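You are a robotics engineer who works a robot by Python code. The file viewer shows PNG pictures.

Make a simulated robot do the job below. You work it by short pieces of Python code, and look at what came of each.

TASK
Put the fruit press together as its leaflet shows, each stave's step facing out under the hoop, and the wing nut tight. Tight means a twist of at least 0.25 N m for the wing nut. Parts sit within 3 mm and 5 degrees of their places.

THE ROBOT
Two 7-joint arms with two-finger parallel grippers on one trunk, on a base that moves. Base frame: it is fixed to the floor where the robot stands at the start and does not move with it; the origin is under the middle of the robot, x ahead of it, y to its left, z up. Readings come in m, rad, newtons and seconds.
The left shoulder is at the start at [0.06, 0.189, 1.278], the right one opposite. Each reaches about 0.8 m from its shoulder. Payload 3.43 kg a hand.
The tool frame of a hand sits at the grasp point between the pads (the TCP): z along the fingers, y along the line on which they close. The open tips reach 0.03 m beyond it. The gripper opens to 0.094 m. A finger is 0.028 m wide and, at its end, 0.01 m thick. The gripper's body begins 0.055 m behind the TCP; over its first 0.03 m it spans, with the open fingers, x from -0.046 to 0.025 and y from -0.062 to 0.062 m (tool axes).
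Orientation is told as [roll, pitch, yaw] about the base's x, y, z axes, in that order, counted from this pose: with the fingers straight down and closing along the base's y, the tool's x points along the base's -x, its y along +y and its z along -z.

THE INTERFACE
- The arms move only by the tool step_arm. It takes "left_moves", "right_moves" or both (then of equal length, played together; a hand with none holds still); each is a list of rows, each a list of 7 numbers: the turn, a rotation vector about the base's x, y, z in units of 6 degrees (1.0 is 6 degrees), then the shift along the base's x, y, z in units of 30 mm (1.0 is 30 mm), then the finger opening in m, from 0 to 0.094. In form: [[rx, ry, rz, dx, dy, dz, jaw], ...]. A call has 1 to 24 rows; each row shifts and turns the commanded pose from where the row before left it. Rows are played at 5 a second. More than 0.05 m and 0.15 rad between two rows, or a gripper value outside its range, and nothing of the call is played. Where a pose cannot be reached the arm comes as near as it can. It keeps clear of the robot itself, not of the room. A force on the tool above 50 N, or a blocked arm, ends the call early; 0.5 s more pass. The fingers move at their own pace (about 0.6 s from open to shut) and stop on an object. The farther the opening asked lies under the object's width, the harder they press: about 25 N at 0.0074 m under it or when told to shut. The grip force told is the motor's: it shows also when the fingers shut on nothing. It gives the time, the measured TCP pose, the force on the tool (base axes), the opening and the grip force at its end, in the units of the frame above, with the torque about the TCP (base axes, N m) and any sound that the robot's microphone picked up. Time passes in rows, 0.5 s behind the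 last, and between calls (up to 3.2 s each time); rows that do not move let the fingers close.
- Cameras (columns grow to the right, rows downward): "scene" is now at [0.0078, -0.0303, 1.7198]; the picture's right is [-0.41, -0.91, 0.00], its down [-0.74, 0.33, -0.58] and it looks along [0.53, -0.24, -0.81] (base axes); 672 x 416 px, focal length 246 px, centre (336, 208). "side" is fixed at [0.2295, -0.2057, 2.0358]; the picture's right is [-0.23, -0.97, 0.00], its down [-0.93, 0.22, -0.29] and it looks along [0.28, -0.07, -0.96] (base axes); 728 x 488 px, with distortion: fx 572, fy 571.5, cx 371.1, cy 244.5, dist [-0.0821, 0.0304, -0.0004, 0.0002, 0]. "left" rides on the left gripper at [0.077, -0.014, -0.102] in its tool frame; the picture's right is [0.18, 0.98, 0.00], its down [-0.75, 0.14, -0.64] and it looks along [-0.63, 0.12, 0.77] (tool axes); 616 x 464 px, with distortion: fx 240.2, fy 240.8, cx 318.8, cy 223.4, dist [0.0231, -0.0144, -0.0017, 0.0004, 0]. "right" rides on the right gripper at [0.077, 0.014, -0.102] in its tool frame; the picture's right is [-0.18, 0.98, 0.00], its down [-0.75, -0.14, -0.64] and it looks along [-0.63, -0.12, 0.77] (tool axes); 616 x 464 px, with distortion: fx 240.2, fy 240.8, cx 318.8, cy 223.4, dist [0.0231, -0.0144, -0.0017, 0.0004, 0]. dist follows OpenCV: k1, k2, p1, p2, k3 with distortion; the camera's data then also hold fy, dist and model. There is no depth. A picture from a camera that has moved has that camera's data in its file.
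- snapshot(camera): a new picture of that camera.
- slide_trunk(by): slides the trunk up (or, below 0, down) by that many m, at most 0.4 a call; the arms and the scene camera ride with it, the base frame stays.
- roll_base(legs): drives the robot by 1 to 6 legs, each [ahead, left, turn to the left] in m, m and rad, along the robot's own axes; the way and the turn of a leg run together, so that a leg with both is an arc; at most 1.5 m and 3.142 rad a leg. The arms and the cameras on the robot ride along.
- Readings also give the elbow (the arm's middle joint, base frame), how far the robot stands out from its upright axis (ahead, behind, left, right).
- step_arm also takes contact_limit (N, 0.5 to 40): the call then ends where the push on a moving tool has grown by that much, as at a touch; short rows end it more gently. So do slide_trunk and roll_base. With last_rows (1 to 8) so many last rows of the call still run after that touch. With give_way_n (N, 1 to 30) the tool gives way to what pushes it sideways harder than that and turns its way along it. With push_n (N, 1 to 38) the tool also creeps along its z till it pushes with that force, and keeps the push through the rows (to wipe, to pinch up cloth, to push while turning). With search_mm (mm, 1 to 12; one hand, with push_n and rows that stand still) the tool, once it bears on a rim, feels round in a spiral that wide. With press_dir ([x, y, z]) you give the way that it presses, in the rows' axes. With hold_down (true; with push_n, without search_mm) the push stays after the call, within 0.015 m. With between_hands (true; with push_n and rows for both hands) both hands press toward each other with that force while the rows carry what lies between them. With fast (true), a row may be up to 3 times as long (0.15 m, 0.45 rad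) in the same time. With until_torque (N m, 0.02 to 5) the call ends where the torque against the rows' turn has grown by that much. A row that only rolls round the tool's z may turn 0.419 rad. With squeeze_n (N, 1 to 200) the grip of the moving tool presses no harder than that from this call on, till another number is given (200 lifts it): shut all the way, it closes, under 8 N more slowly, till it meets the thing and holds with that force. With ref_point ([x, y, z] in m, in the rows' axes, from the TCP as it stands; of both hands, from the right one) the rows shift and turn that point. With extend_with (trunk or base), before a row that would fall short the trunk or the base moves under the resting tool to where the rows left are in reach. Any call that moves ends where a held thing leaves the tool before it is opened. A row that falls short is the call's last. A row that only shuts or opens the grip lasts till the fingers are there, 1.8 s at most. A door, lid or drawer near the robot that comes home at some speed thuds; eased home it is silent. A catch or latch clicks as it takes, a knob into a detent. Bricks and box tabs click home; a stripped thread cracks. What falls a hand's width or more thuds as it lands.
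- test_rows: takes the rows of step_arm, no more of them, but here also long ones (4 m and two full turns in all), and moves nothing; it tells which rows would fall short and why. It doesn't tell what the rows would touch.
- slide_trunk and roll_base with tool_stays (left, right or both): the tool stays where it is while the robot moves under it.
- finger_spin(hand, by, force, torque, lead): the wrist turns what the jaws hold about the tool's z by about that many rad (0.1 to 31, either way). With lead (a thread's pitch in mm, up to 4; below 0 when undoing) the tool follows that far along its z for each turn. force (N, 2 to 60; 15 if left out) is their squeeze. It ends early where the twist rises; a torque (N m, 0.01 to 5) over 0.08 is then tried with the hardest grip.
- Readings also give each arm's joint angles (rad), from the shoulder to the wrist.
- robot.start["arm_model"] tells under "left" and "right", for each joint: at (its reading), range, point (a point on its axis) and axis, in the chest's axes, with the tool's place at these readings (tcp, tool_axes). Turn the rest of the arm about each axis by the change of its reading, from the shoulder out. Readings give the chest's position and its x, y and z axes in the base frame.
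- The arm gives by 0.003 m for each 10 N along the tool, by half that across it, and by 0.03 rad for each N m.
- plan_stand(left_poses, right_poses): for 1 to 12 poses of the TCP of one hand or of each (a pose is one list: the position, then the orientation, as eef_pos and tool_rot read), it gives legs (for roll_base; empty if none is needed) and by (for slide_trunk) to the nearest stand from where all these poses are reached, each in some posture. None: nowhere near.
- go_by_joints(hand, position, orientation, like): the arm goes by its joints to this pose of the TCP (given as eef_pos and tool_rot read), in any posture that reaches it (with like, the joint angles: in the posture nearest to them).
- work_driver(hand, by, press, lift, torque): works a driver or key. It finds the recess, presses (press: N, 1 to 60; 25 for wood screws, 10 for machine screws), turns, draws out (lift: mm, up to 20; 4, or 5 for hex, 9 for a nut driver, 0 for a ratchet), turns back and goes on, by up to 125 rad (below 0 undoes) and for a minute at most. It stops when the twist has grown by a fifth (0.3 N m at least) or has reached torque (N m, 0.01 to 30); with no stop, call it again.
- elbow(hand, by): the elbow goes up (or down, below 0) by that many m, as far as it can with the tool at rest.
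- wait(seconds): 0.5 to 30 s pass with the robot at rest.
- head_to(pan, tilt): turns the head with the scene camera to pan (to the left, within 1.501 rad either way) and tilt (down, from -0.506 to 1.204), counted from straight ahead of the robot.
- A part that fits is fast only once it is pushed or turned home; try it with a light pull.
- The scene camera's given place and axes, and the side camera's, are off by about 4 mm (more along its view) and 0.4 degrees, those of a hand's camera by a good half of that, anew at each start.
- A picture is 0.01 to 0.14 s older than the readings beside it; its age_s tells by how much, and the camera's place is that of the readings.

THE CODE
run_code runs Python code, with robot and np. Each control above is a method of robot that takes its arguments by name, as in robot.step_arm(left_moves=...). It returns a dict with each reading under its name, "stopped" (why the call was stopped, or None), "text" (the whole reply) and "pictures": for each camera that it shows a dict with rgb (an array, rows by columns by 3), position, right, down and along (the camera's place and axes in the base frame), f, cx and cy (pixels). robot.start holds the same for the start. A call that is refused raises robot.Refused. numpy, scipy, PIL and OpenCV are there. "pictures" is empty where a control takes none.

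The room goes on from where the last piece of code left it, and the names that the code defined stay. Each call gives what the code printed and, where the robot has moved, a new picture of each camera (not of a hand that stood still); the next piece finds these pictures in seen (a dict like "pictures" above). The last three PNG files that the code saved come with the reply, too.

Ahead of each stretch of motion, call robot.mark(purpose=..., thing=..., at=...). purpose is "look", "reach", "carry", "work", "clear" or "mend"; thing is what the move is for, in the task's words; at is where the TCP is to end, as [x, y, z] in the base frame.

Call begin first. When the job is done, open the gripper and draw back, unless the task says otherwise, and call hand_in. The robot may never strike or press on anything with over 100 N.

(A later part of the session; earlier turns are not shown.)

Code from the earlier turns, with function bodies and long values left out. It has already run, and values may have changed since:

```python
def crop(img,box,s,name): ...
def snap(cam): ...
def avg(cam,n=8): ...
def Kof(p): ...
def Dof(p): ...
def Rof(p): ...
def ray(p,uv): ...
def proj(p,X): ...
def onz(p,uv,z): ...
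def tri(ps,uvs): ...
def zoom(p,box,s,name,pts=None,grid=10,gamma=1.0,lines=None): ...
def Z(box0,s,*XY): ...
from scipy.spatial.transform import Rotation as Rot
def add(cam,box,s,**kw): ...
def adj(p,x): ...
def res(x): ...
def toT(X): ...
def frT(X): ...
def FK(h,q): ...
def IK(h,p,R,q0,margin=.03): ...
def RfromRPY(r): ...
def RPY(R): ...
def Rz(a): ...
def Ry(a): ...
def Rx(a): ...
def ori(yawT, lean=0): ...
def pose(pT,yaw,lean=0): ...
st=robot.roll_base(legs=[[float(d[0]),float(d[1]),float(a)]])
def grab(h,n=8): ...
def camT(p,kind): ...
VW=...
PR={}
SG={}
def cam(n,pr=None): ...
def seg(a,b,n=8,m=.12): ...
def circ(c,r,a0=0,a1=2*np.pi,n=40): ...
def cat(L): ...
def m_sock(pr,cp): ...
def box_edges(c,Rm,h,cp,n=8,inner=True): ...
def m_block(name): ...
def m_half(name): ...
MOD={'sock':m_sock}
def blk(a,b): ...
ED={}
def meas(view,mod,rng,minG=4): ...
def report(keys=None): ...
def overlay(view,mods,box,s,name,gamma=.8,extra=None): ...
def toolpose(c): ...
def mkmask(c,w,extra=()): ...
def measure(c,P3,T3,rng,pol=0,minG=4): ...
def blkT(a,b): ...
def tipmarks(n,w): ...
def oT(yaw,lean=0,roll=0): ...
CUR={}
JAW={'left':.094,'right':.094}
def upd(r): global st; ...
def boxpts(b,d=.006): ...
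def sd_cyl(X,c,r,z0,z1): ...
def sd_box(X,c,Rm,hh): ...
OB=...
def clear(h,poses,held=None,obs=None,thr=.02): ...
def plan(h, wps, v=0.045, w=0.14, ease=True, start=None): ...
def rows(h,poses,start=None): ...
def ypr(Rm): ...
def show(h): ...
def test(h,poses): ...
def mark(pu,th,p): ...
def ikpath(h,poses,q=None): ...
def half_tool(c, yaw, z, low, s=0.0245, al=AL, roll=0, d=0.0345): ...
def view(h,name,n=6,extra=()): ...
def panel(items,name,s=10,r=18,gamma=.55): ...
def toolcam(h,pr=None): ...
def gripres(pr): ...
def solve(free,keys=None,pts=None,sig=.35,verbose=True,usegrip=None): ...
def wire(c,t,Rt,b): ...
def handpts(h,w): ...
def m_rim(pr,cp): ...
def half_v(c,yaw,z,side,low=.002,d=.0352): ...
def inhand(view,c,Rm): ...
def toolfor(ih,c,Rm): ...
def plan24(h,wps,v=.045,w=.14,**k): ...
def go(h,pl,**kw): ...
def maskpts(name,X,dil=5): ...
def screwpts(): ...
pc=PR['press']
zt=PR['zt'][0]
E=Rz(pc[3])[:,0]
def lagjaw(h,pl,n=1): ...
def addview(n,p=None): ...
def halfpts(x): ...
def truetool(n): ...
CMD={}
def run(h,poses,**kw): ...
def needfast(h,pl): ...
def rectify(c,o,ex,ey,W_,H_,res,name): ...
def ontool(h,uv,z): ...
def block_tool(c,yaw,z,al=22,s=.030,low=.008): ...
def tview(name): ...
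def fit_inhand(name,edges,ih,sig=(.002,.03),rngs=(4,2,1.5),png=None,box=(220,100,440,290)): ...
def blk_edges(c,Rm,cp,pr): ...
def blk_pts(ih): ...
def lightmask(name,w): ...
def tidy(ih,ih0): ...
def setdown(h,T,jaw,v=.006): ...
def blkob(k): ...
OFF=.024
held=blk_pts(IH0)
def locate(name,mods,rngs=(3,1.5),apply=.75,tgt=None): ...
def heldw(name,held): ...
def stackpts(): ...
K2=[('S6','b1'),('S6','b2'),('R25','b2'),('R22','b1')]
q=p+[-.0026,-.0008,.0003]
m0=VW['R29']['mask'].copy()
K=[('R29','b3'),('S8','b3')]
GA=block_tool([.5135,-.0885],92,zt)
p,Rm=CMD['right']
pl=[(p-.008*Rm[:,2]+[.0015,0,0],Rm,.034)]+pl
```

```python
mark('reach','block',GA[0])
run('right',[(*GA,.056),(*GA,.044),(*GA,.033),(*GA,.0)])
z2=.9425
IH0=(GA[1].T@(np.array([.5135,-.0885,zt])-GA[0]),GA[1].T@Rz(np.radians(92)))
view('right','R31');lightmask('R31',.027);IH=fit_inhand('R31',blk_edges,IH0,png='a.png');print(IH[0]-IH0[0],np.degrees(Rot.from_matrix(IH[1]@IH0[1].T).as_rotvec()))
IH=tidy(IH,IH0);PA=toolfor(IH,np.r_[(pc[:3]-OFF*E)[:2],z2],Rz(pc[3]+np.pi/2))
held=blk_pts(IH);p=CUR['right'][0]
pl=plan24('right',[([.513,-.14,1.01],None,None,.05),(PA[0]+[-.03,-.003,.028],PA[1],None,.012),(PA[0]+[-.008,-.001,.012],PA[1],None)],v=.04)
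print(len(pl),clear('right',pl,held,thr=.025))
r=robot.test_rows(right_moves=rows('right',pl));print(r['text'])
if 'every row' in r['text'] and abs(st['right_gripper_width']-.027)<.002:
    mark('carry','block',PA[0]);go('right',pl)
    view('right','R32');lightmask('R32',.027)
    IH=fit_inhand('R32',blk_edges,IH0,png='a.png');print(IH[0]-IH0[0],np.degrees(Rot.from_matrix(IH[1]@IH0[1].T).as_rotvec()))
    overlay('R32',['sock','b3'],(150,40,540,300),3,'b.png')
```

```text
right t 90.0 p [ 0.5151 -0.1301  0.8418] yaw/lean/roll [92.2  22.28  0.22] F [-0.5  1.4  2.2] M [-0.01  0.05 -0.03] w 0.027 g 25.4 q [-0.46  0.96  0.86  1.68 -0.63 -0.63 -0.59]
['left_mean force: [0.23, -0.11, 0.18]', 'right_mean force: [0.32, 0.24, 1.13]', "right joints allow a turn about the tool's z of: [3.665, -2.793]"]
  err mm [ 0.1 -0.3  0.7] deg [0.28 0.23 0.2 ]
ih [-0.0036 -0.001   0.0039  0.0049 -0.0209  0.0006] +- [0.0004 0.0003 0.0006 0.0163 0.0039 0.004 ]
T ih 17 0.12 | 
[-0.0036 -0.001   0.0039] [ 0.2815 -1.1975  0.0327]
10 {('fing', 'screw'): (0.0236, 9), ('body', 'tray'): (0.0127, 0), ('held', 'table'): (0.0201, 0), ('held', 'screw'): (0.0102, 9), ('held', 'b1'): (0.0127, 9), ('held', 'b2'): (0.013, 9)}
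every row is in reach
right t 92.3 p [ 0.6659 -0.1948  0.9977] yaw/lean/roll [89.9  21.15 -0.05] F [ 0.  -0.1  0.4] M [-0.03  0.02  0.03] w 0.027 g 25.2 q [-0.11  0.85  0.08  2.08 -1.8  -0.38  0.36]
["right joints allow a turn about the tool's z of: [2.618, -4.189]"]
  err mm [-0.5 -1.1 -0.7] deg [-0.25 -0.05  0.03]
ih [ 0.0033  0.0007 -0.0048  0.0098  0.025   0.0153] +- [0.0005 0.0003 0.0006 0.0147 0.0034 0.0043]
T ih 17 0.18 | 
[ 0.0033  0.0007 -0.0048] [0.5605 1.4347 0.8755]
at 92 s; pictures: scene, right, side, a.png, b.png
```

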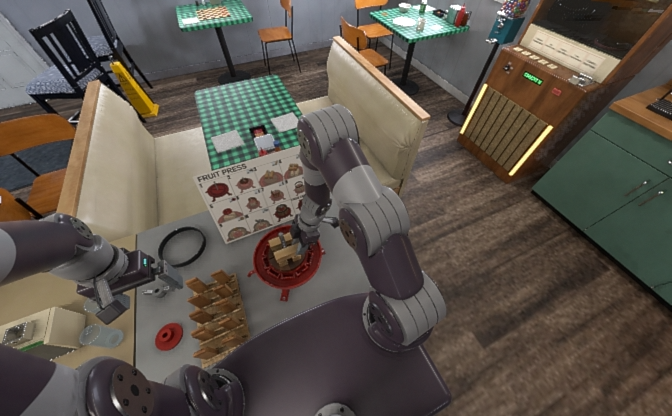

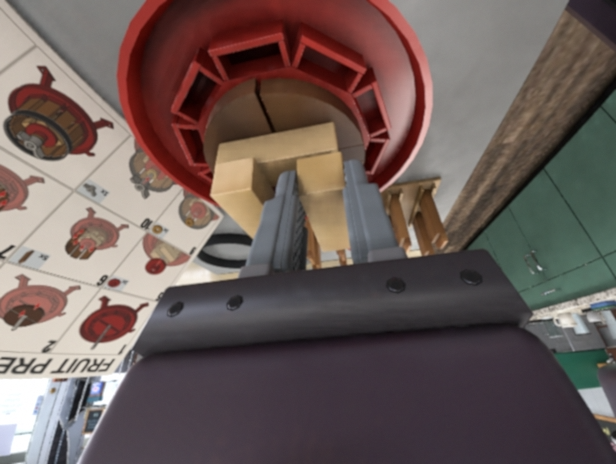

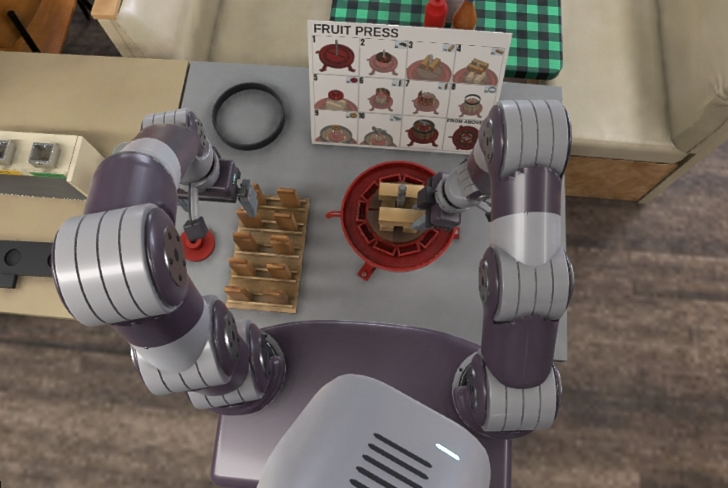

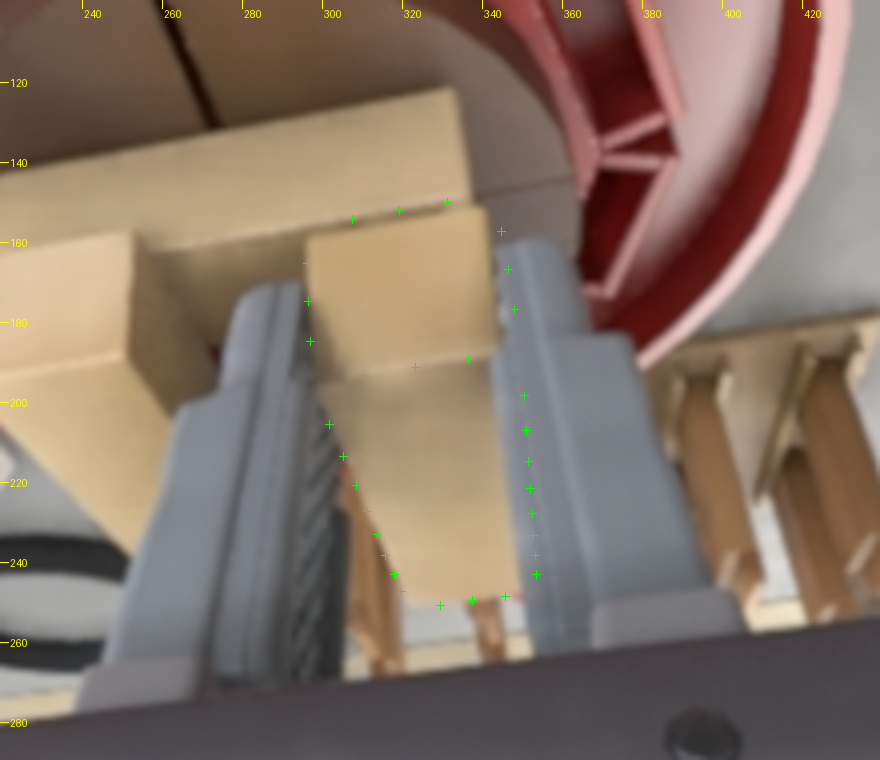

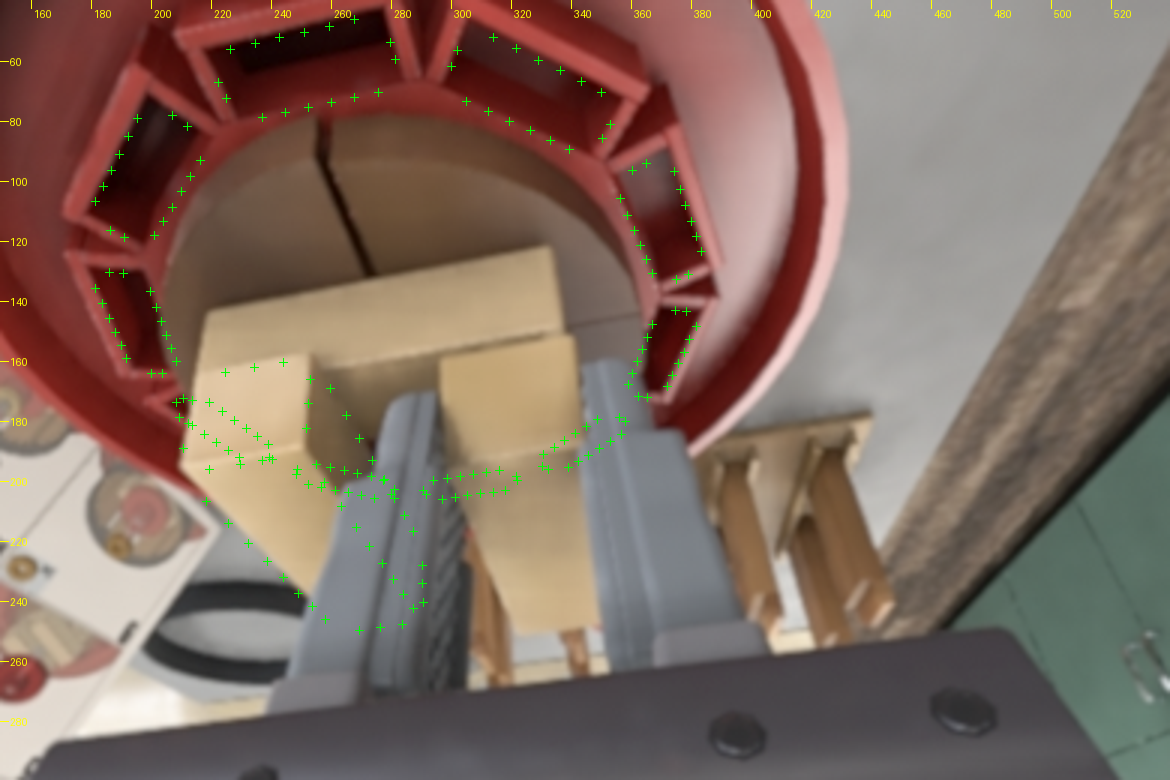

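```python
ZS=.9705
maskpts('R32',heldw('R32',held),7);maskpts('R32',stackpts(),3)
locate('R32',['sock'])
IH=(IH0[0]+[-.0003,0,-.0004],IH0[1]);PA=toolfor(IH,np.r_[(pc[:3]-OFF*E)[:2],z2+.0003],Rz(pc[3]+np.pi/2))
def setdown(h,T,jaw=None):
    pl=plan(h,[(T[0]+[0,0,.005],T[1],None)],v=.008,ease=False)+[(T[0]+[0,0,.002],T[1],JAW[h]),(T[0],T[1],JAW[h])]
    run(h,pl)
    if jaw:p,Rm=CMD[h];run(h,[(p,Rm,jaw)])
mark('carry','block',PA[0])
setdown('right',PA)
view('right','R33');lightmask('R33',.027);m0=VW['R33']['mask'].copy();maskpts('R33',heldw('R33',blk_pts(IH)),7);maskpts('R33',stackpts(),3)
t,Rt=locate('R33',['sock'],apply=0);print((t+Rt@IH[0]-pc[:3])*1e3)
addview('S9',camT(avg('side'),'side'))
PR['b4']=np.r_[(pc[:3]-OFF*E)[:2],np.pi/2,z2];MOD['b4']=m_block('b4');OB['b4']=blkob('b4');overlay('S9',['b3','b4'],(355,165,445,260),9,'b.png');overlay('R33',['b4','b3'],(180,60,480,300),4,'a.png')
```

```text
located [ 0.665  -0.1934  0.9972] [89.89 21.19 -0.06] vs read [-1.   1.3 -0.5] R32 sock 83 0.33 | 
right t 93.3 p [ 0.6752 -0.1876  0.9843] yaw/lean/roll [89.97 21.93 -0.15] F [-0.7  0.9 -0.9] M [ 0.04  0.02 -0.02] w 0.0268 g 25.3 q [-0.11  0.9   0.08  2.02 -1.78 -0.39  0.35]
["right joints allow a turn about the tool's z of: [2.618, -4.189]"]
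  err mm [0.7 0.8 0.8] deg [-0.07 -0.15  0.1 ]
located [ 0.6749 -0.1873  0.9838] [89.94 21.91 -0.17] vs read [-0.3  0.3 -0.5] R33 sock 81 0.30 | 
[-23.5408   1.0849  45.1588]
at 93 s; pictures: scene, right, side, b.png, a.png
```

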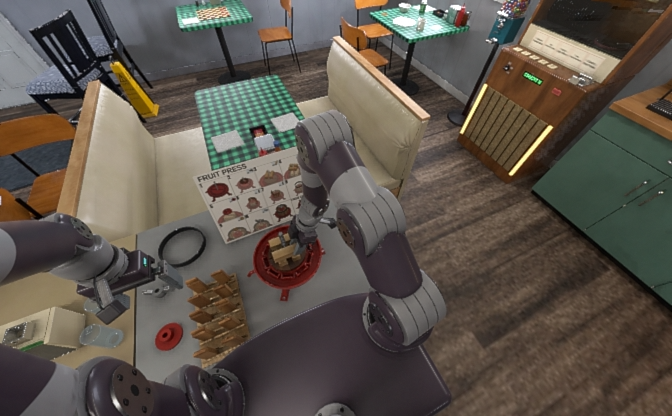

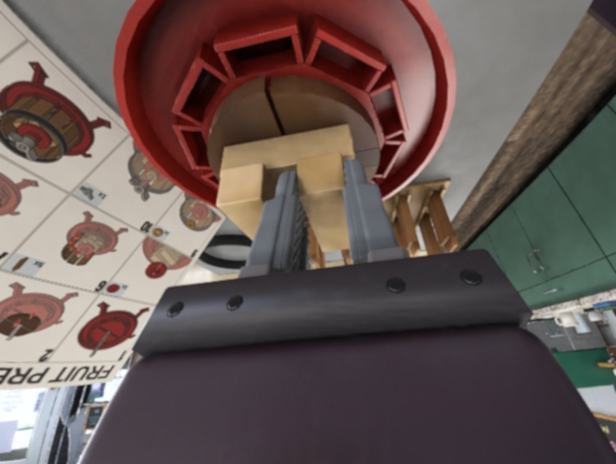

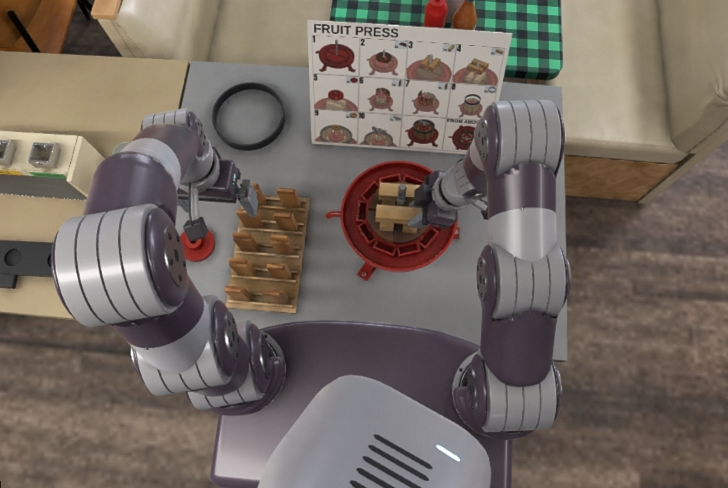

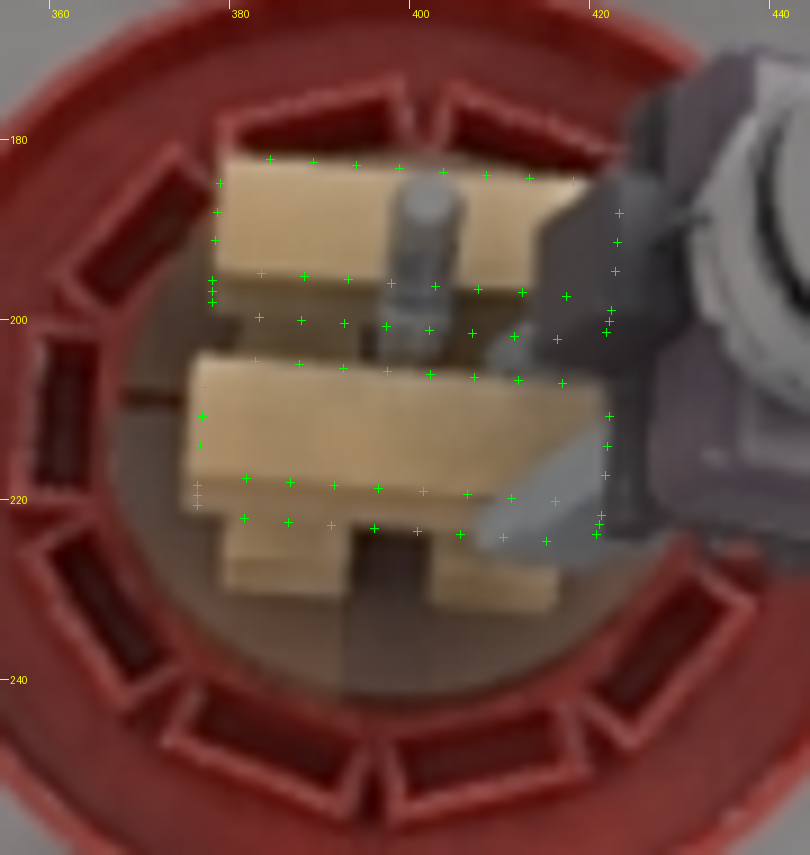

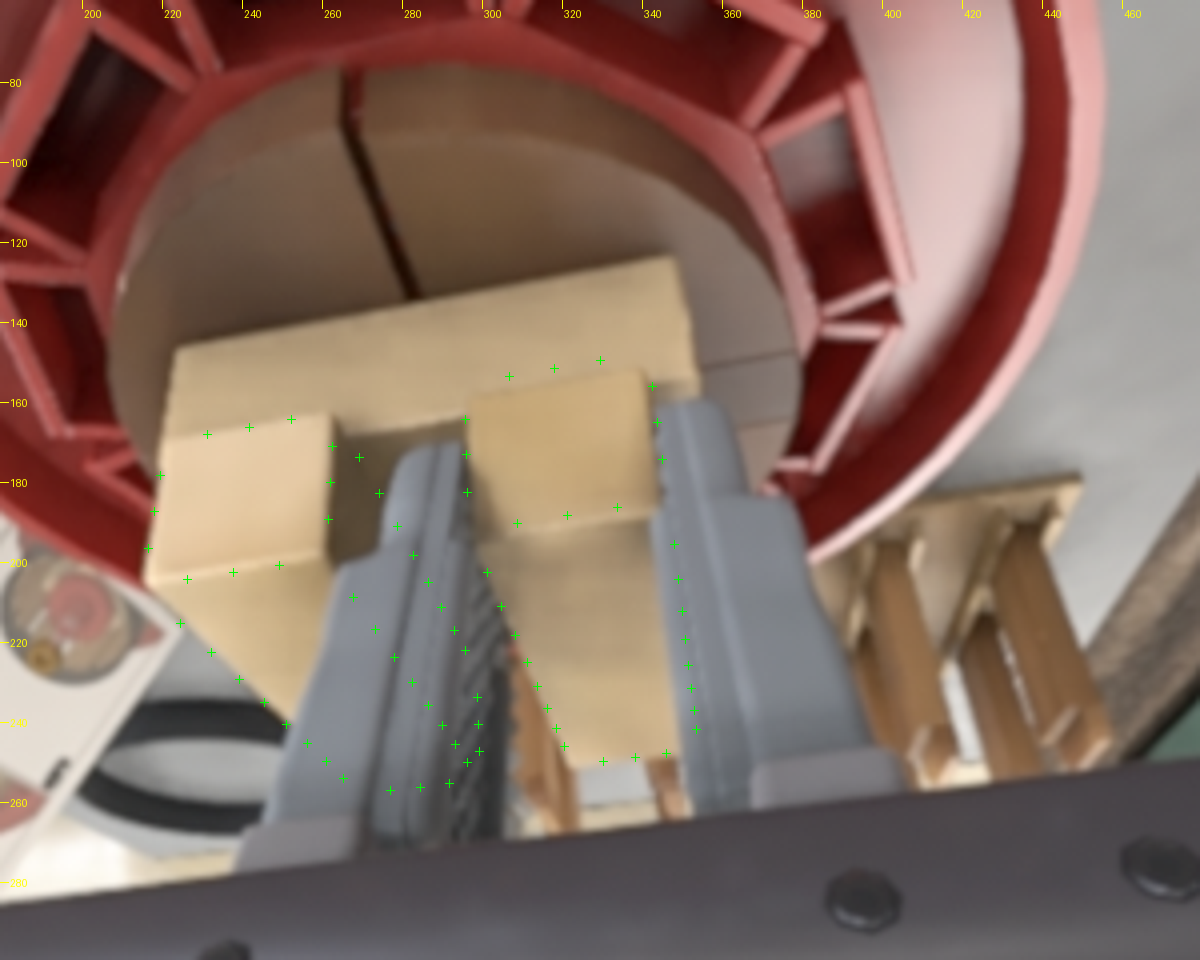

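```python
p,Rm=CMD['right'];q=p+[-.0004,-.0030,-.0003]
mark('carry','block',q)
run('right',[(q,Rm,JAW['right'])])
view('right','R34');lightmask('R34',.027);m0=VW['R34']['mask'].copy();maskpts('R34',heldw('R34',blk_pts(IH)),7);maskpts('R34',stackpts(),3)
t,Rt=locate('R34',['sock'],apply=0);VW['R34']['mask']=m0
addview('S10',camT(avg('side'),'side'))
K=[('R34','b4'),('S10','b4')]
for rng in(2,1.5):
    for v,m in K:meas(v,m,rng,3)
    solve(['b4'],K,[],verbose=rng<2)
print((PR['b4'][:2]-pc[:2])*1e3)
overlay('S10',['b3','b4'],(355,165,445,260),9,'b.png');overlay('R34',['b4','b3'],(180,60,480,300),4,'a.png')
```

```text
right t 93.8 p [ 0.6756 -0.1906  0.9842] yaw/lean/roll [89.91 22.04 -0.21] F [0.3 0.2 2.4] M [0.11 0.01 0.01] w 0.0268 g 25.2 q [-0.1   0.9   0.08  2.02 -1.78 -0.39  0.34]
["right joints allow a turn about the tool's z of: [2.618, -4.014]"]
  err mm [1.2 0.5 0.7] deg [ 0.07 -0.15 -0.01]
located [ 0.6747 -0.1899  0.9836] [89.92 22.05 -0.2 ] vs read [-0.9  0.7 -0.5] R34 sock 81 0.28 | 
b4 [ 0.6749 -0.1467  1.566   0.9425] +- [0.0001 0.0003 0.0038 0.0002]
[-23.6063   0.2813]
at 94 s; pictures: scene, side, b.png, a.png
```

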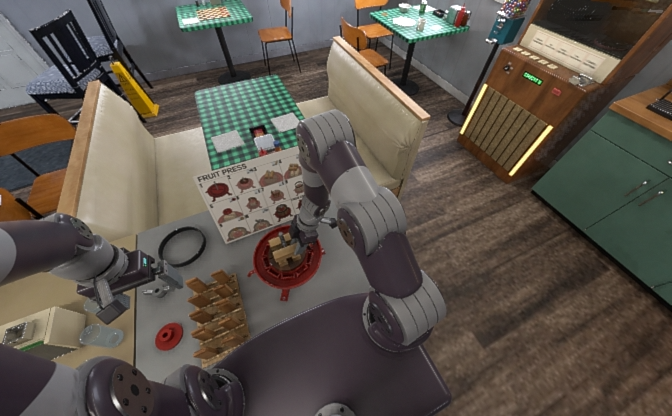

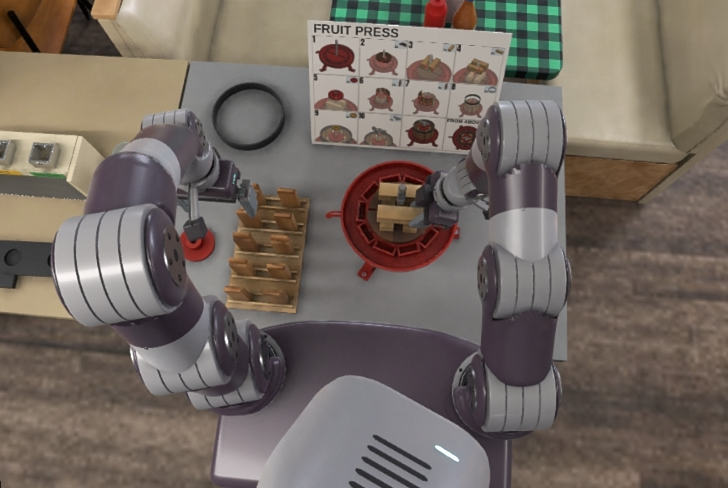

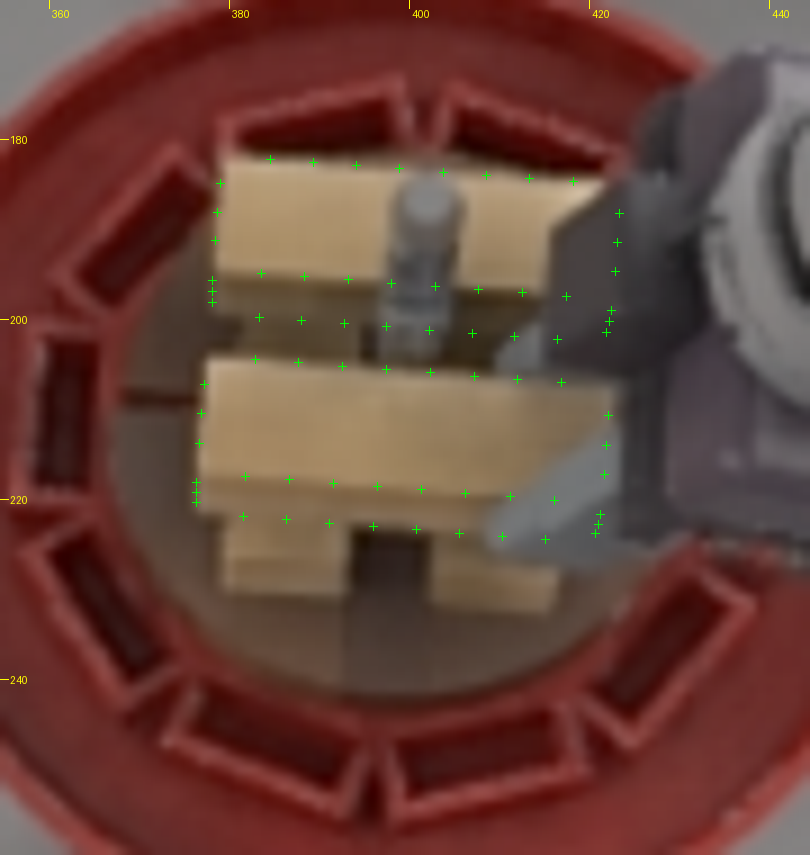

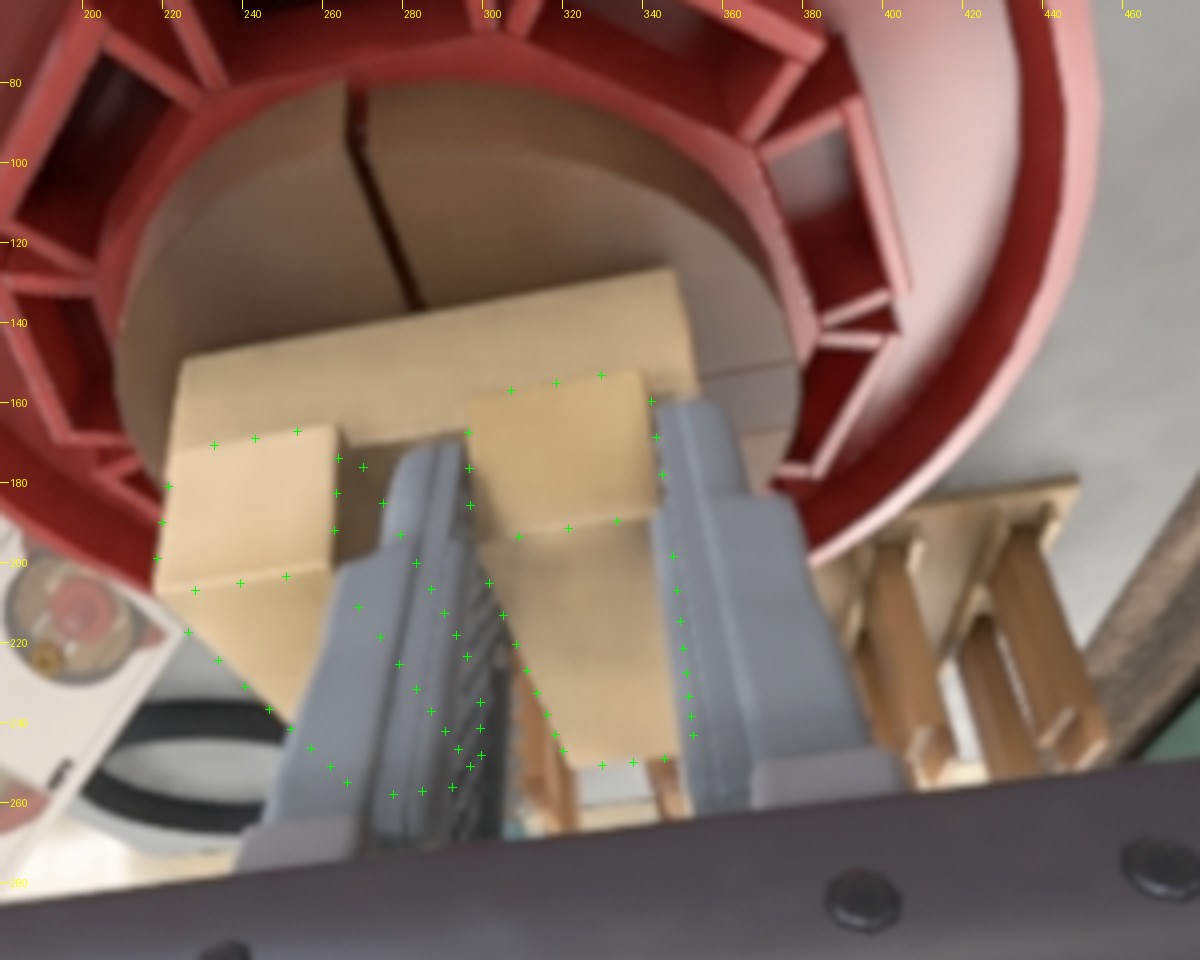

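```python
def cyl_edges(c,Rm,r,z0,z1,cp,n=24,top=True,bottom=True,thr=.25,inner=False):
    P_,T_=circ([0,0,0],r,n=n);nr=(P_/r)@Rm.T;T_=T_@Rm.T;L=[]
    A=P_@Rm.T+c+z1*Rm[:,2];vv=cp-A;vv/=np.linalg.norm(vv,axis=1,keepdims=True);fa=np.sum(nr*vv,1)*(-1 if inner else 1)
    if top:L.append((A,T_,0*A,(fa<0)|(fa>thr)|inner))
    if bottom:L.append((A+(z0-z1)*Rm[:,2],T_,0*A,fa>thr))
    return L
def disk_edges(c,Rm,cp,pr):
    R_,h,r,H,rh=pr['ddim']
    L=cyl_edges(c,Rm,R_,0,h,cp,36)+cyl_edges(c,Rm,r,h,H,cp,20,thr=.15)+cyl_edges(c,Rm,rh,0,H,cp,12,bottom=False,inner=True)
    return cat(L)
PR['ddim']=np.array([.04,.006,.017,.028,.009]);PR['disk']=np.array([.622,.307]);MOD['disk']=lambda pr,cp:disk_edges(np.r_[pr['disk'],pr['zt']],np.eye(3),cp,pr)
SG['ddim']=(PR['ddim'].copy(),np.array([.005,.003,.005,.005,.002]))
def hoop_edges(c,Rm,cp,pr,n=60):
    ri,ro,h=pr['hoopdim'];L=[]
    P_,T_=circ([0,0,0],1,n=n);nr=P_@Rm.T;T_=T_@Rm.T;vv=cp-(c+ri*nr);vv/=np.linalg.norm(vv,axis=1,keepdims=True);fa=np.sum(nr*vv,1);up=h*Rm[:,2]
    return cat([(c+ro*nr+up,T_,nr,fa<-.02),(c+ri*nr,T_,-nr,fa<-.1),(c+ri*nr+up,T_,-nr,fa>.02),(c+ro*nr,T_,nr,fa>.1)])
PR['hoopdim']=np.array([.084,.087,.018]);PR['hoop']=np.array([.955,.236]);MOD['hoop']=lambda pr,cp:hoop_edges(np.r_[pr['hoop'],pr['zt']],np.eye(3),cp,pr)
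K=[('S','disk'),('L1','disk'),('C0','disk'),('S','hoop'),('L1','hoop'),('C0','hoop'),('R21','hoop'),('R22','hoop')]
for rng in(3,2,1.5):
    for v,m in K:meas(v,m,rng,3)
    solve(['disk','ddim','hoop','hoopdim'],K,[],verbose=rng<2)
report(K)
overlay('L1',['disk','hoop'],(280,80,430,265),7,'a.png')
zoom(VW['R21'],(470,0,616,230),6,'b.png',gamma=.7);zoom(VW['R29'],(380,160,520,270),9,'c.png',gamma=.7)
```

```text
disk [0.6265 0.305 ] +- [0.0003 0.0003]
ddim [0.0429 0.003  0.0175 0.0273 0.0077] +- [0.0002 0.001  0.0002 0.0009 0.0003]
hoop [0.953  0.2303] +- [0.0002 0.0002]
hoopdim [0.0832 0.0858 0.0249] +- [0.0002 0.0002 0.0003]
S disk 77 0.20 | L1 disk 69 0.20 | C0 disk 74 0.26 | S hoop 111 0.16 | L1 hoop 103 0.38 | C0 hoop 112 0.21 | R21 hoop 94 0.66 | R22 hoop 89 0.17 |
at 94 s; pictures: a.png, b.png, c.png
```

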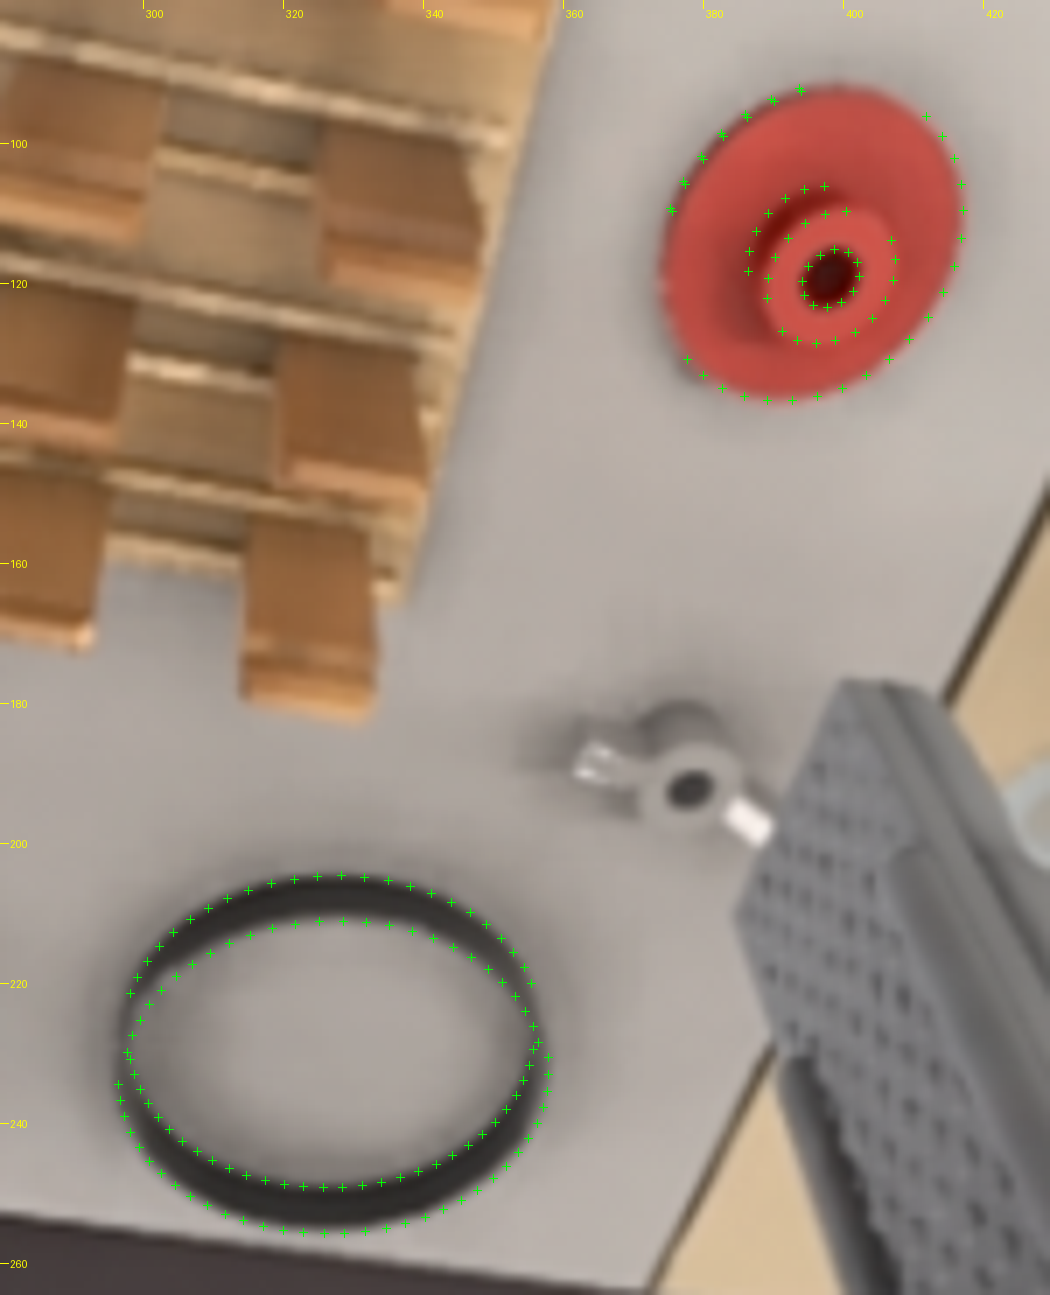

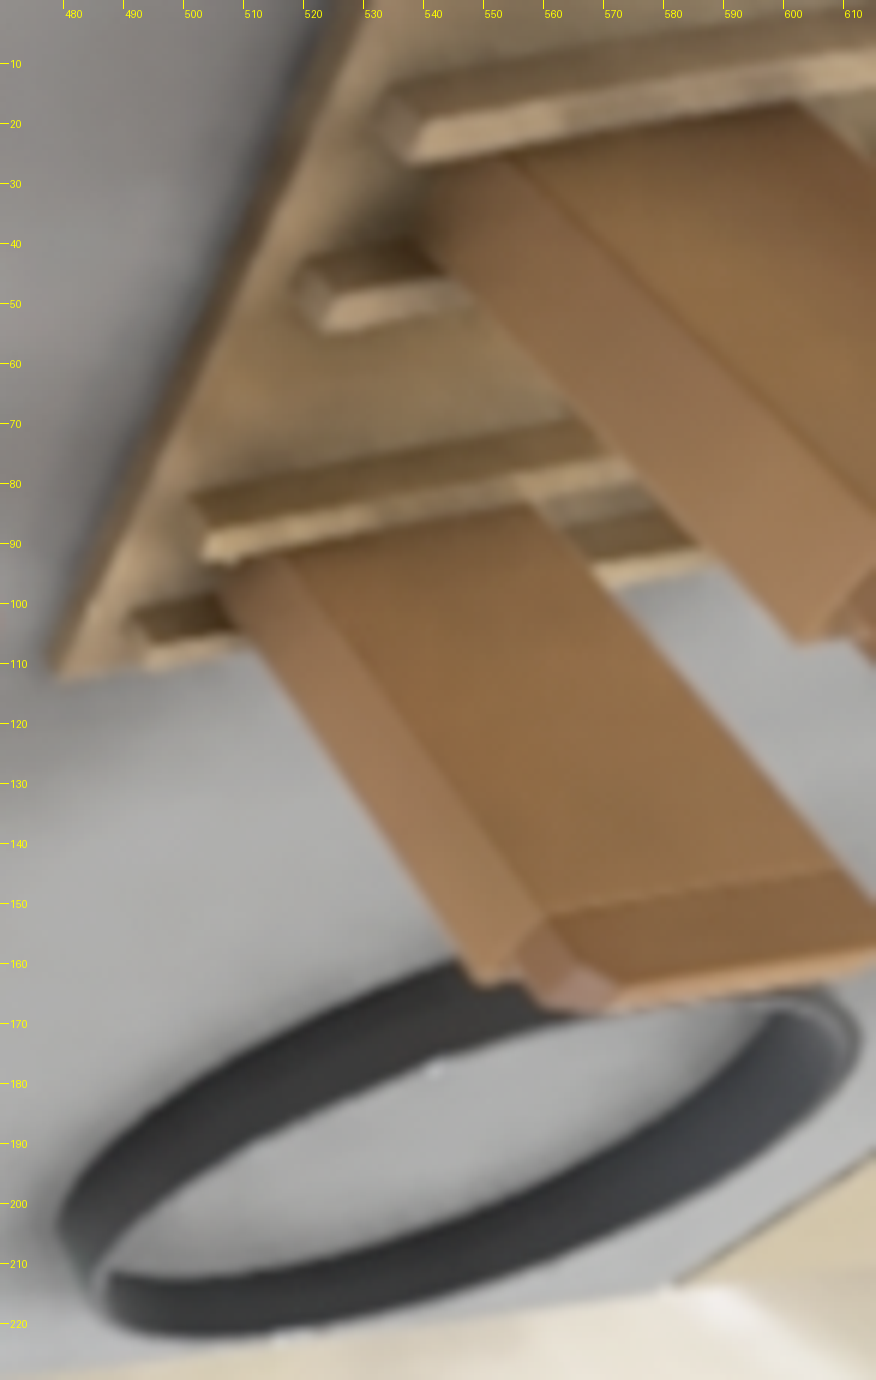

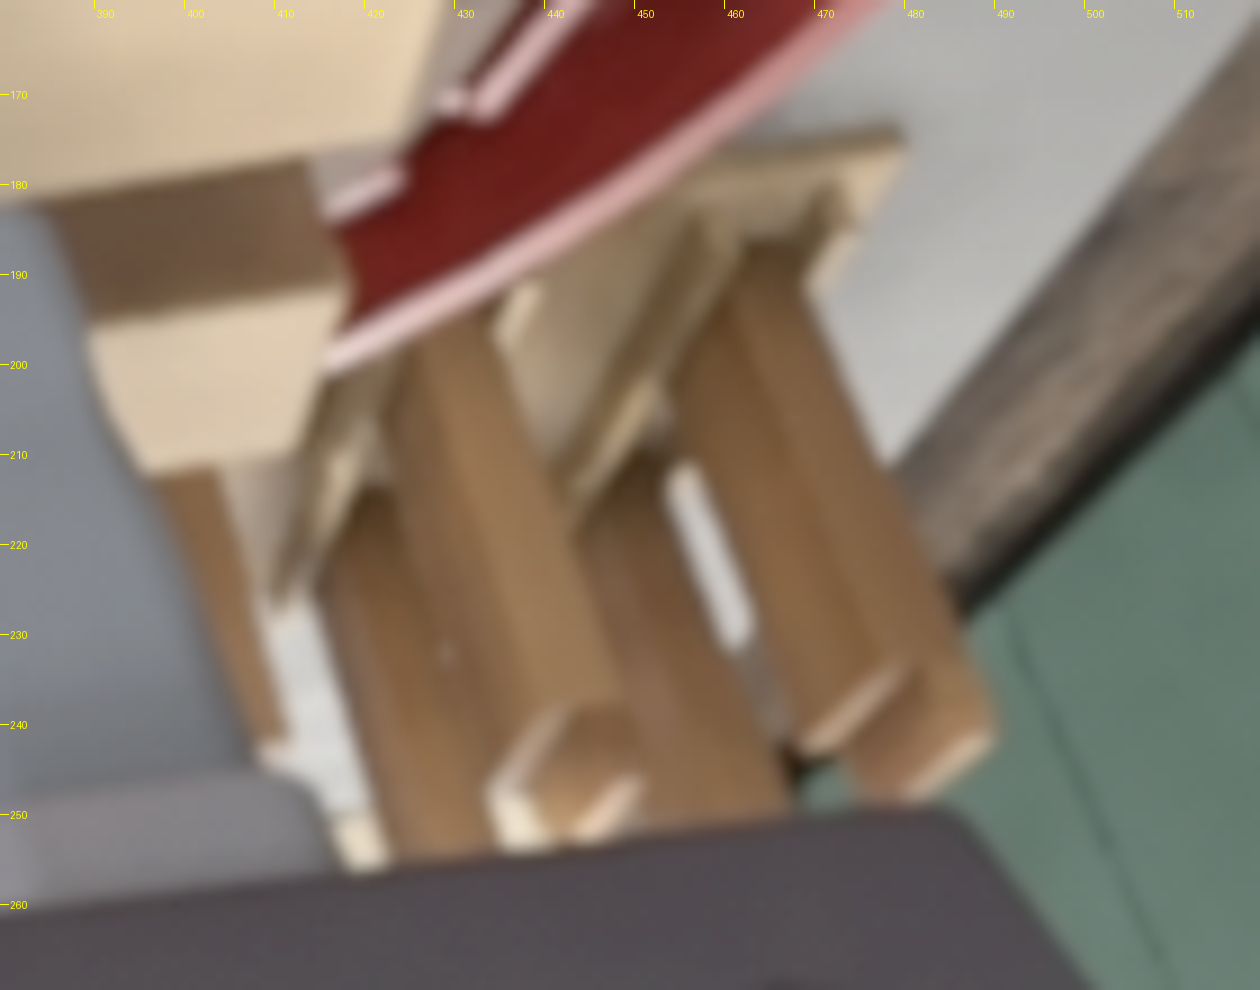

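```python
def run2(pl_l,pl_r,**kw):
    n=max(len(pl_l),len(pl_r));P={'left':pl_l+[pl_l[-1]]*(n-len(pl_l)),'right':pl_r+[pl_r[-1]]*(n-len(pl_r))}
    rw={h+'_moves':rows(h,P[h],CMD.get(h)) for h in P}
    if any(needfast(h,P[h]) for h in P):kw['fast']=True
    r=robot.step_arm(**rw,**kw);upd(r)
    for h in P:
        JAW[h]=P[h][-1][2];show(h)
        if r['stopped'] or 'push_n' in kw:CMD[h]=None
        else:
            e=CUR[h][0]-P[h][-1][0];er=Rot.from_matrix(CUR[h][1]@P[h][-1][1].T).as_rotvec();print('  err mm',(e*1e3).round(1),'deg',np.degrees(er).round(2))
            CMD[h]=(P[h][-1][0]+.4*e,Rot.from_rotvec(.4*er).as_matrix()@P[h][-1][1])
    return r
p,Rm=CMD['right']
mark('clear','block',p)
run('right',[(p,Rm,.034)])
p,Rm=CMD['right']
pr_=[(p-.008*Rm[:,2],Rm,.034)]+lagjaw('right',plan24('right',[(p-.06*Rm[:,2],None,.034,.008),([.65,-.28,1.05],None,.05,.04),([.60,-.42,1.03],oT(70,28),.08)],v=.033,start=(p-.008*Rm[:,2],Rm)))
GK=(np.r_[PR['disk'],zt+.009+.0302],oT(0))
pl_=plan24('left',[(GK[0]+[0,0,.16],GK[1],.07,.08),(GK[0]+[0,0,.07],GK[1],.06)],v=.04)
print(len(pr_),len(pl_),clear('right',pr_[2:],thr=.03),clear('left',pl_,thr=.03));test('right',pr_);test('left',pl_)
mark('reach','pressure disc',GK[0])
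run2(pl_,pr_)
view('left','L2');lightmask('L2',.06);view('right','R35');lightmask('R35',.08)
overlay('L2',['disk','hoop'],(0,0,616,300),2.3,'a.png',gamma=.8)
```

```text
right t 94.4 p [ 0.6752 -0.1909  0.9823] yaw/lean/roll [89.96 22.1  -0.02] F [0.1 0.6 0.2] M [ 0.01 -0.02  0.01] w 0.0338 g 0.0 q [-0.1   0.9   0.08  2.02 -1.78 -0.39  0.34]
['left_mean force: [0.21, -0.24, -0.28]', 'right_mean force: [0.27, 0.49, 0.59]', "right joints allow a turn about the tool's z of: [2.618, -4.014]"]
  err mm [ 0.4 -0.  -1.5] deg [0.1  0.1  0.05]
11 11 {} {}
test: every row is in reach
test: every row is in reach
left t 97.7 p [0.626  0.3051 0.9105] yaw/lean/roll [-0.12 -0.11 -0.1 ] F [ 0.3  0.6 -0.1] M [ 0.   -0.01  0.02] w 0.06 g 0.0 q [ 0.67  0.99  0.31  1.68  0.01  0.16 -0.68]
["left joints allow a turn about the tool's z of: [2.269, -3.665]", "right joints allow a turn about the tool's z of: [2.793, -3.316]"]
  err mm [-0.5  0.2  1.3] deg [-0.1   0.11 -0.12]
right t 97.7 p [ 0.6007 -0.4206  1.0302] yaw/lean/roll [69.84 27.84 -0.05] F [0.9 1.  0.4] M [-0.01  0.01  0.01] w 0.08 g 0.2 q [ 0.72  0.75  0.09  2.18 -2.12 -0.54  0.21]
["left joints allow a turn about the tool's z of: [2.269, -3.665]", "right joints allow a turn about the tool's z of: [2.793, -3.316]"]
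  err mm [ 0.7 -0.6  0.2] deg [-0.16  0.01 -0.16]
at 98 s; pictures: scene, right, left, side, a.png
```

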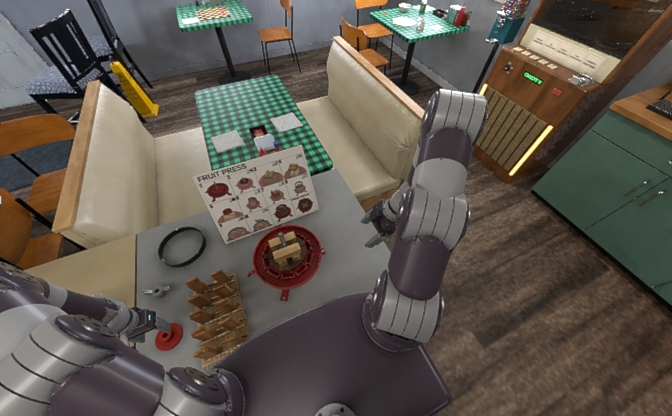

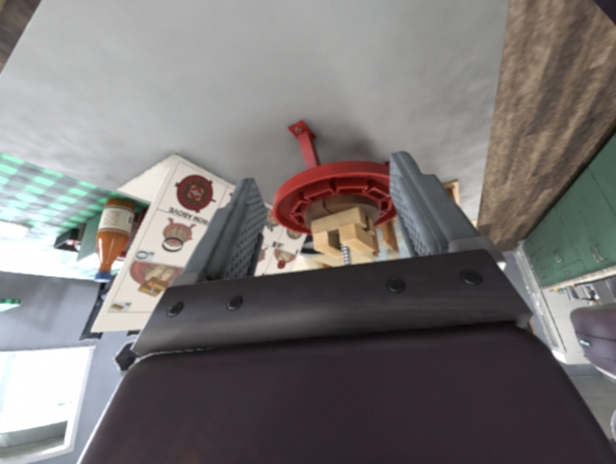

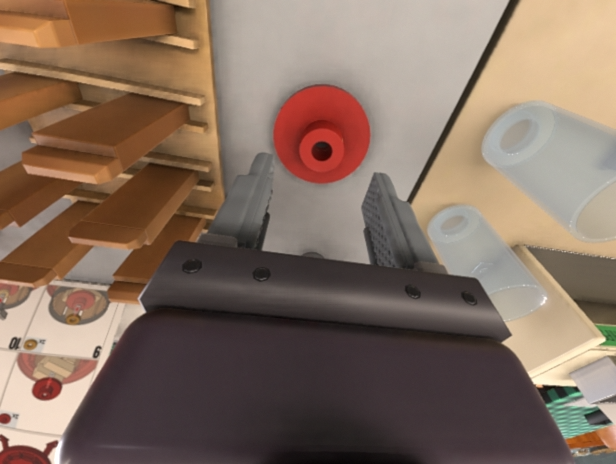

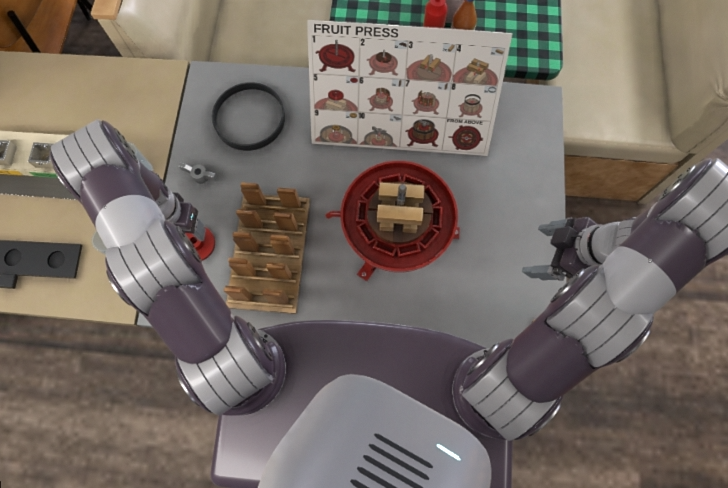

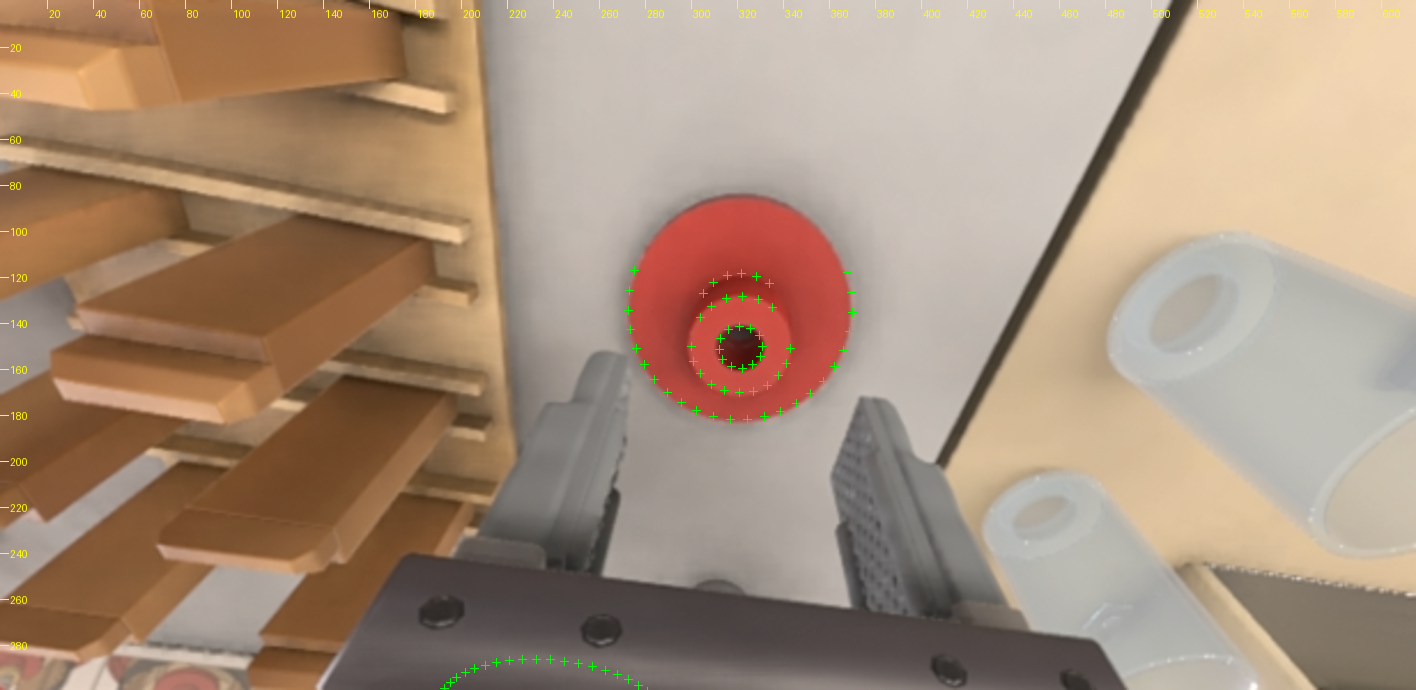

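```python
K=[('S','disk'),('L1','disk'),('C0','disk'),('L2','disk')]
for rng in(2,1.5):
    meas('L2','disk',rng,3);solve(['disk','ddim','v_L2'],K,[],verbose=rng<2)
# screw radius from silhouette points
for n,box,s,pts in[('R19',(250,0),3,[(832,800),(868,855),(1030,822),(1084,868),(798,745),(985,770)]),('R12',(0,30),4,[(325,1005),(360,965),(388,932),(497,1005),(527,970),(548,935)])]:
    c=cam(n);d=ray(c,Z(box,s,*pts));o=c['position'][:2]-pc[:2];print(n,(o[0]*d[:,1]-o[1]*d[:,0])/np.hypot(d[:,0],d[:,1]))
GK=(np.r_[PR['disk'],zt+.009+.0302],oT(0))
mark('reach','pressure disc',GK[0])
run('left',plan('left',[(*GK,.05)],v=.025)+[(*GK,.0)])
view('left','L3');lightmask('L3',.035)
IH0=(GK[1].T@(np.r_[PR['disk'],zt]-GK[0]),GK[1].T)
IH=fit_inhand('L3',disk_edges,IH0,sig=(.001,.01),png='a.png');print(IH[0],np.degrees(Rot.from_matrix(IH[1]@IH0[1].T).as_rotvec()))
zoom(VW['L2'],(0,0,240,310),4.5,'b.png')
```

```text
disk [0.6263 0.3046] +- [0.0003 0.0003]
ddim [0.0423 0.0055 0.0179 0.0278 0.0082] +- [0.0002 0.001  0.0001 0.0008 0.0001]
R19 [ 0.0042  0.005  -0.008  -0.0083  0.0031 -0.0086]
R12 [ 0.0076  0.0077  0.0078 -0.0073 -0.0077 -0.0071]
left t 99.8 p [0.6251 0.3033 0.8393] yaw/lean/roll [-0.12  0.17  0.1 ] F [-2.2  0.7  3.2] M [-0.14  0.05 -0.05] w 0.0356 g 24.8 q [ 0.67  1.2   0.32  1.52  0.02  0.1  -0.68]
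["left joints allow a turn about the tool's z of: [2.269, -3.665]"]
  err mm [-1.2 -1.3  0.1] deg [ 0.1  -0.17 -0.12]
ih [-0.0025  0.0002  0.0001 -0.0003 -0.0066  0.    ] +- [0.0002 0.0001 0.0003 0.005  0.0039 0.01  ]
T ih 52 0.33 | 
[-0.0025  0.0002  0.0393] [-0.0172 -0.3788  0.0005]
at 100 s; pictures: scene, left, side, a.png, b.png
```

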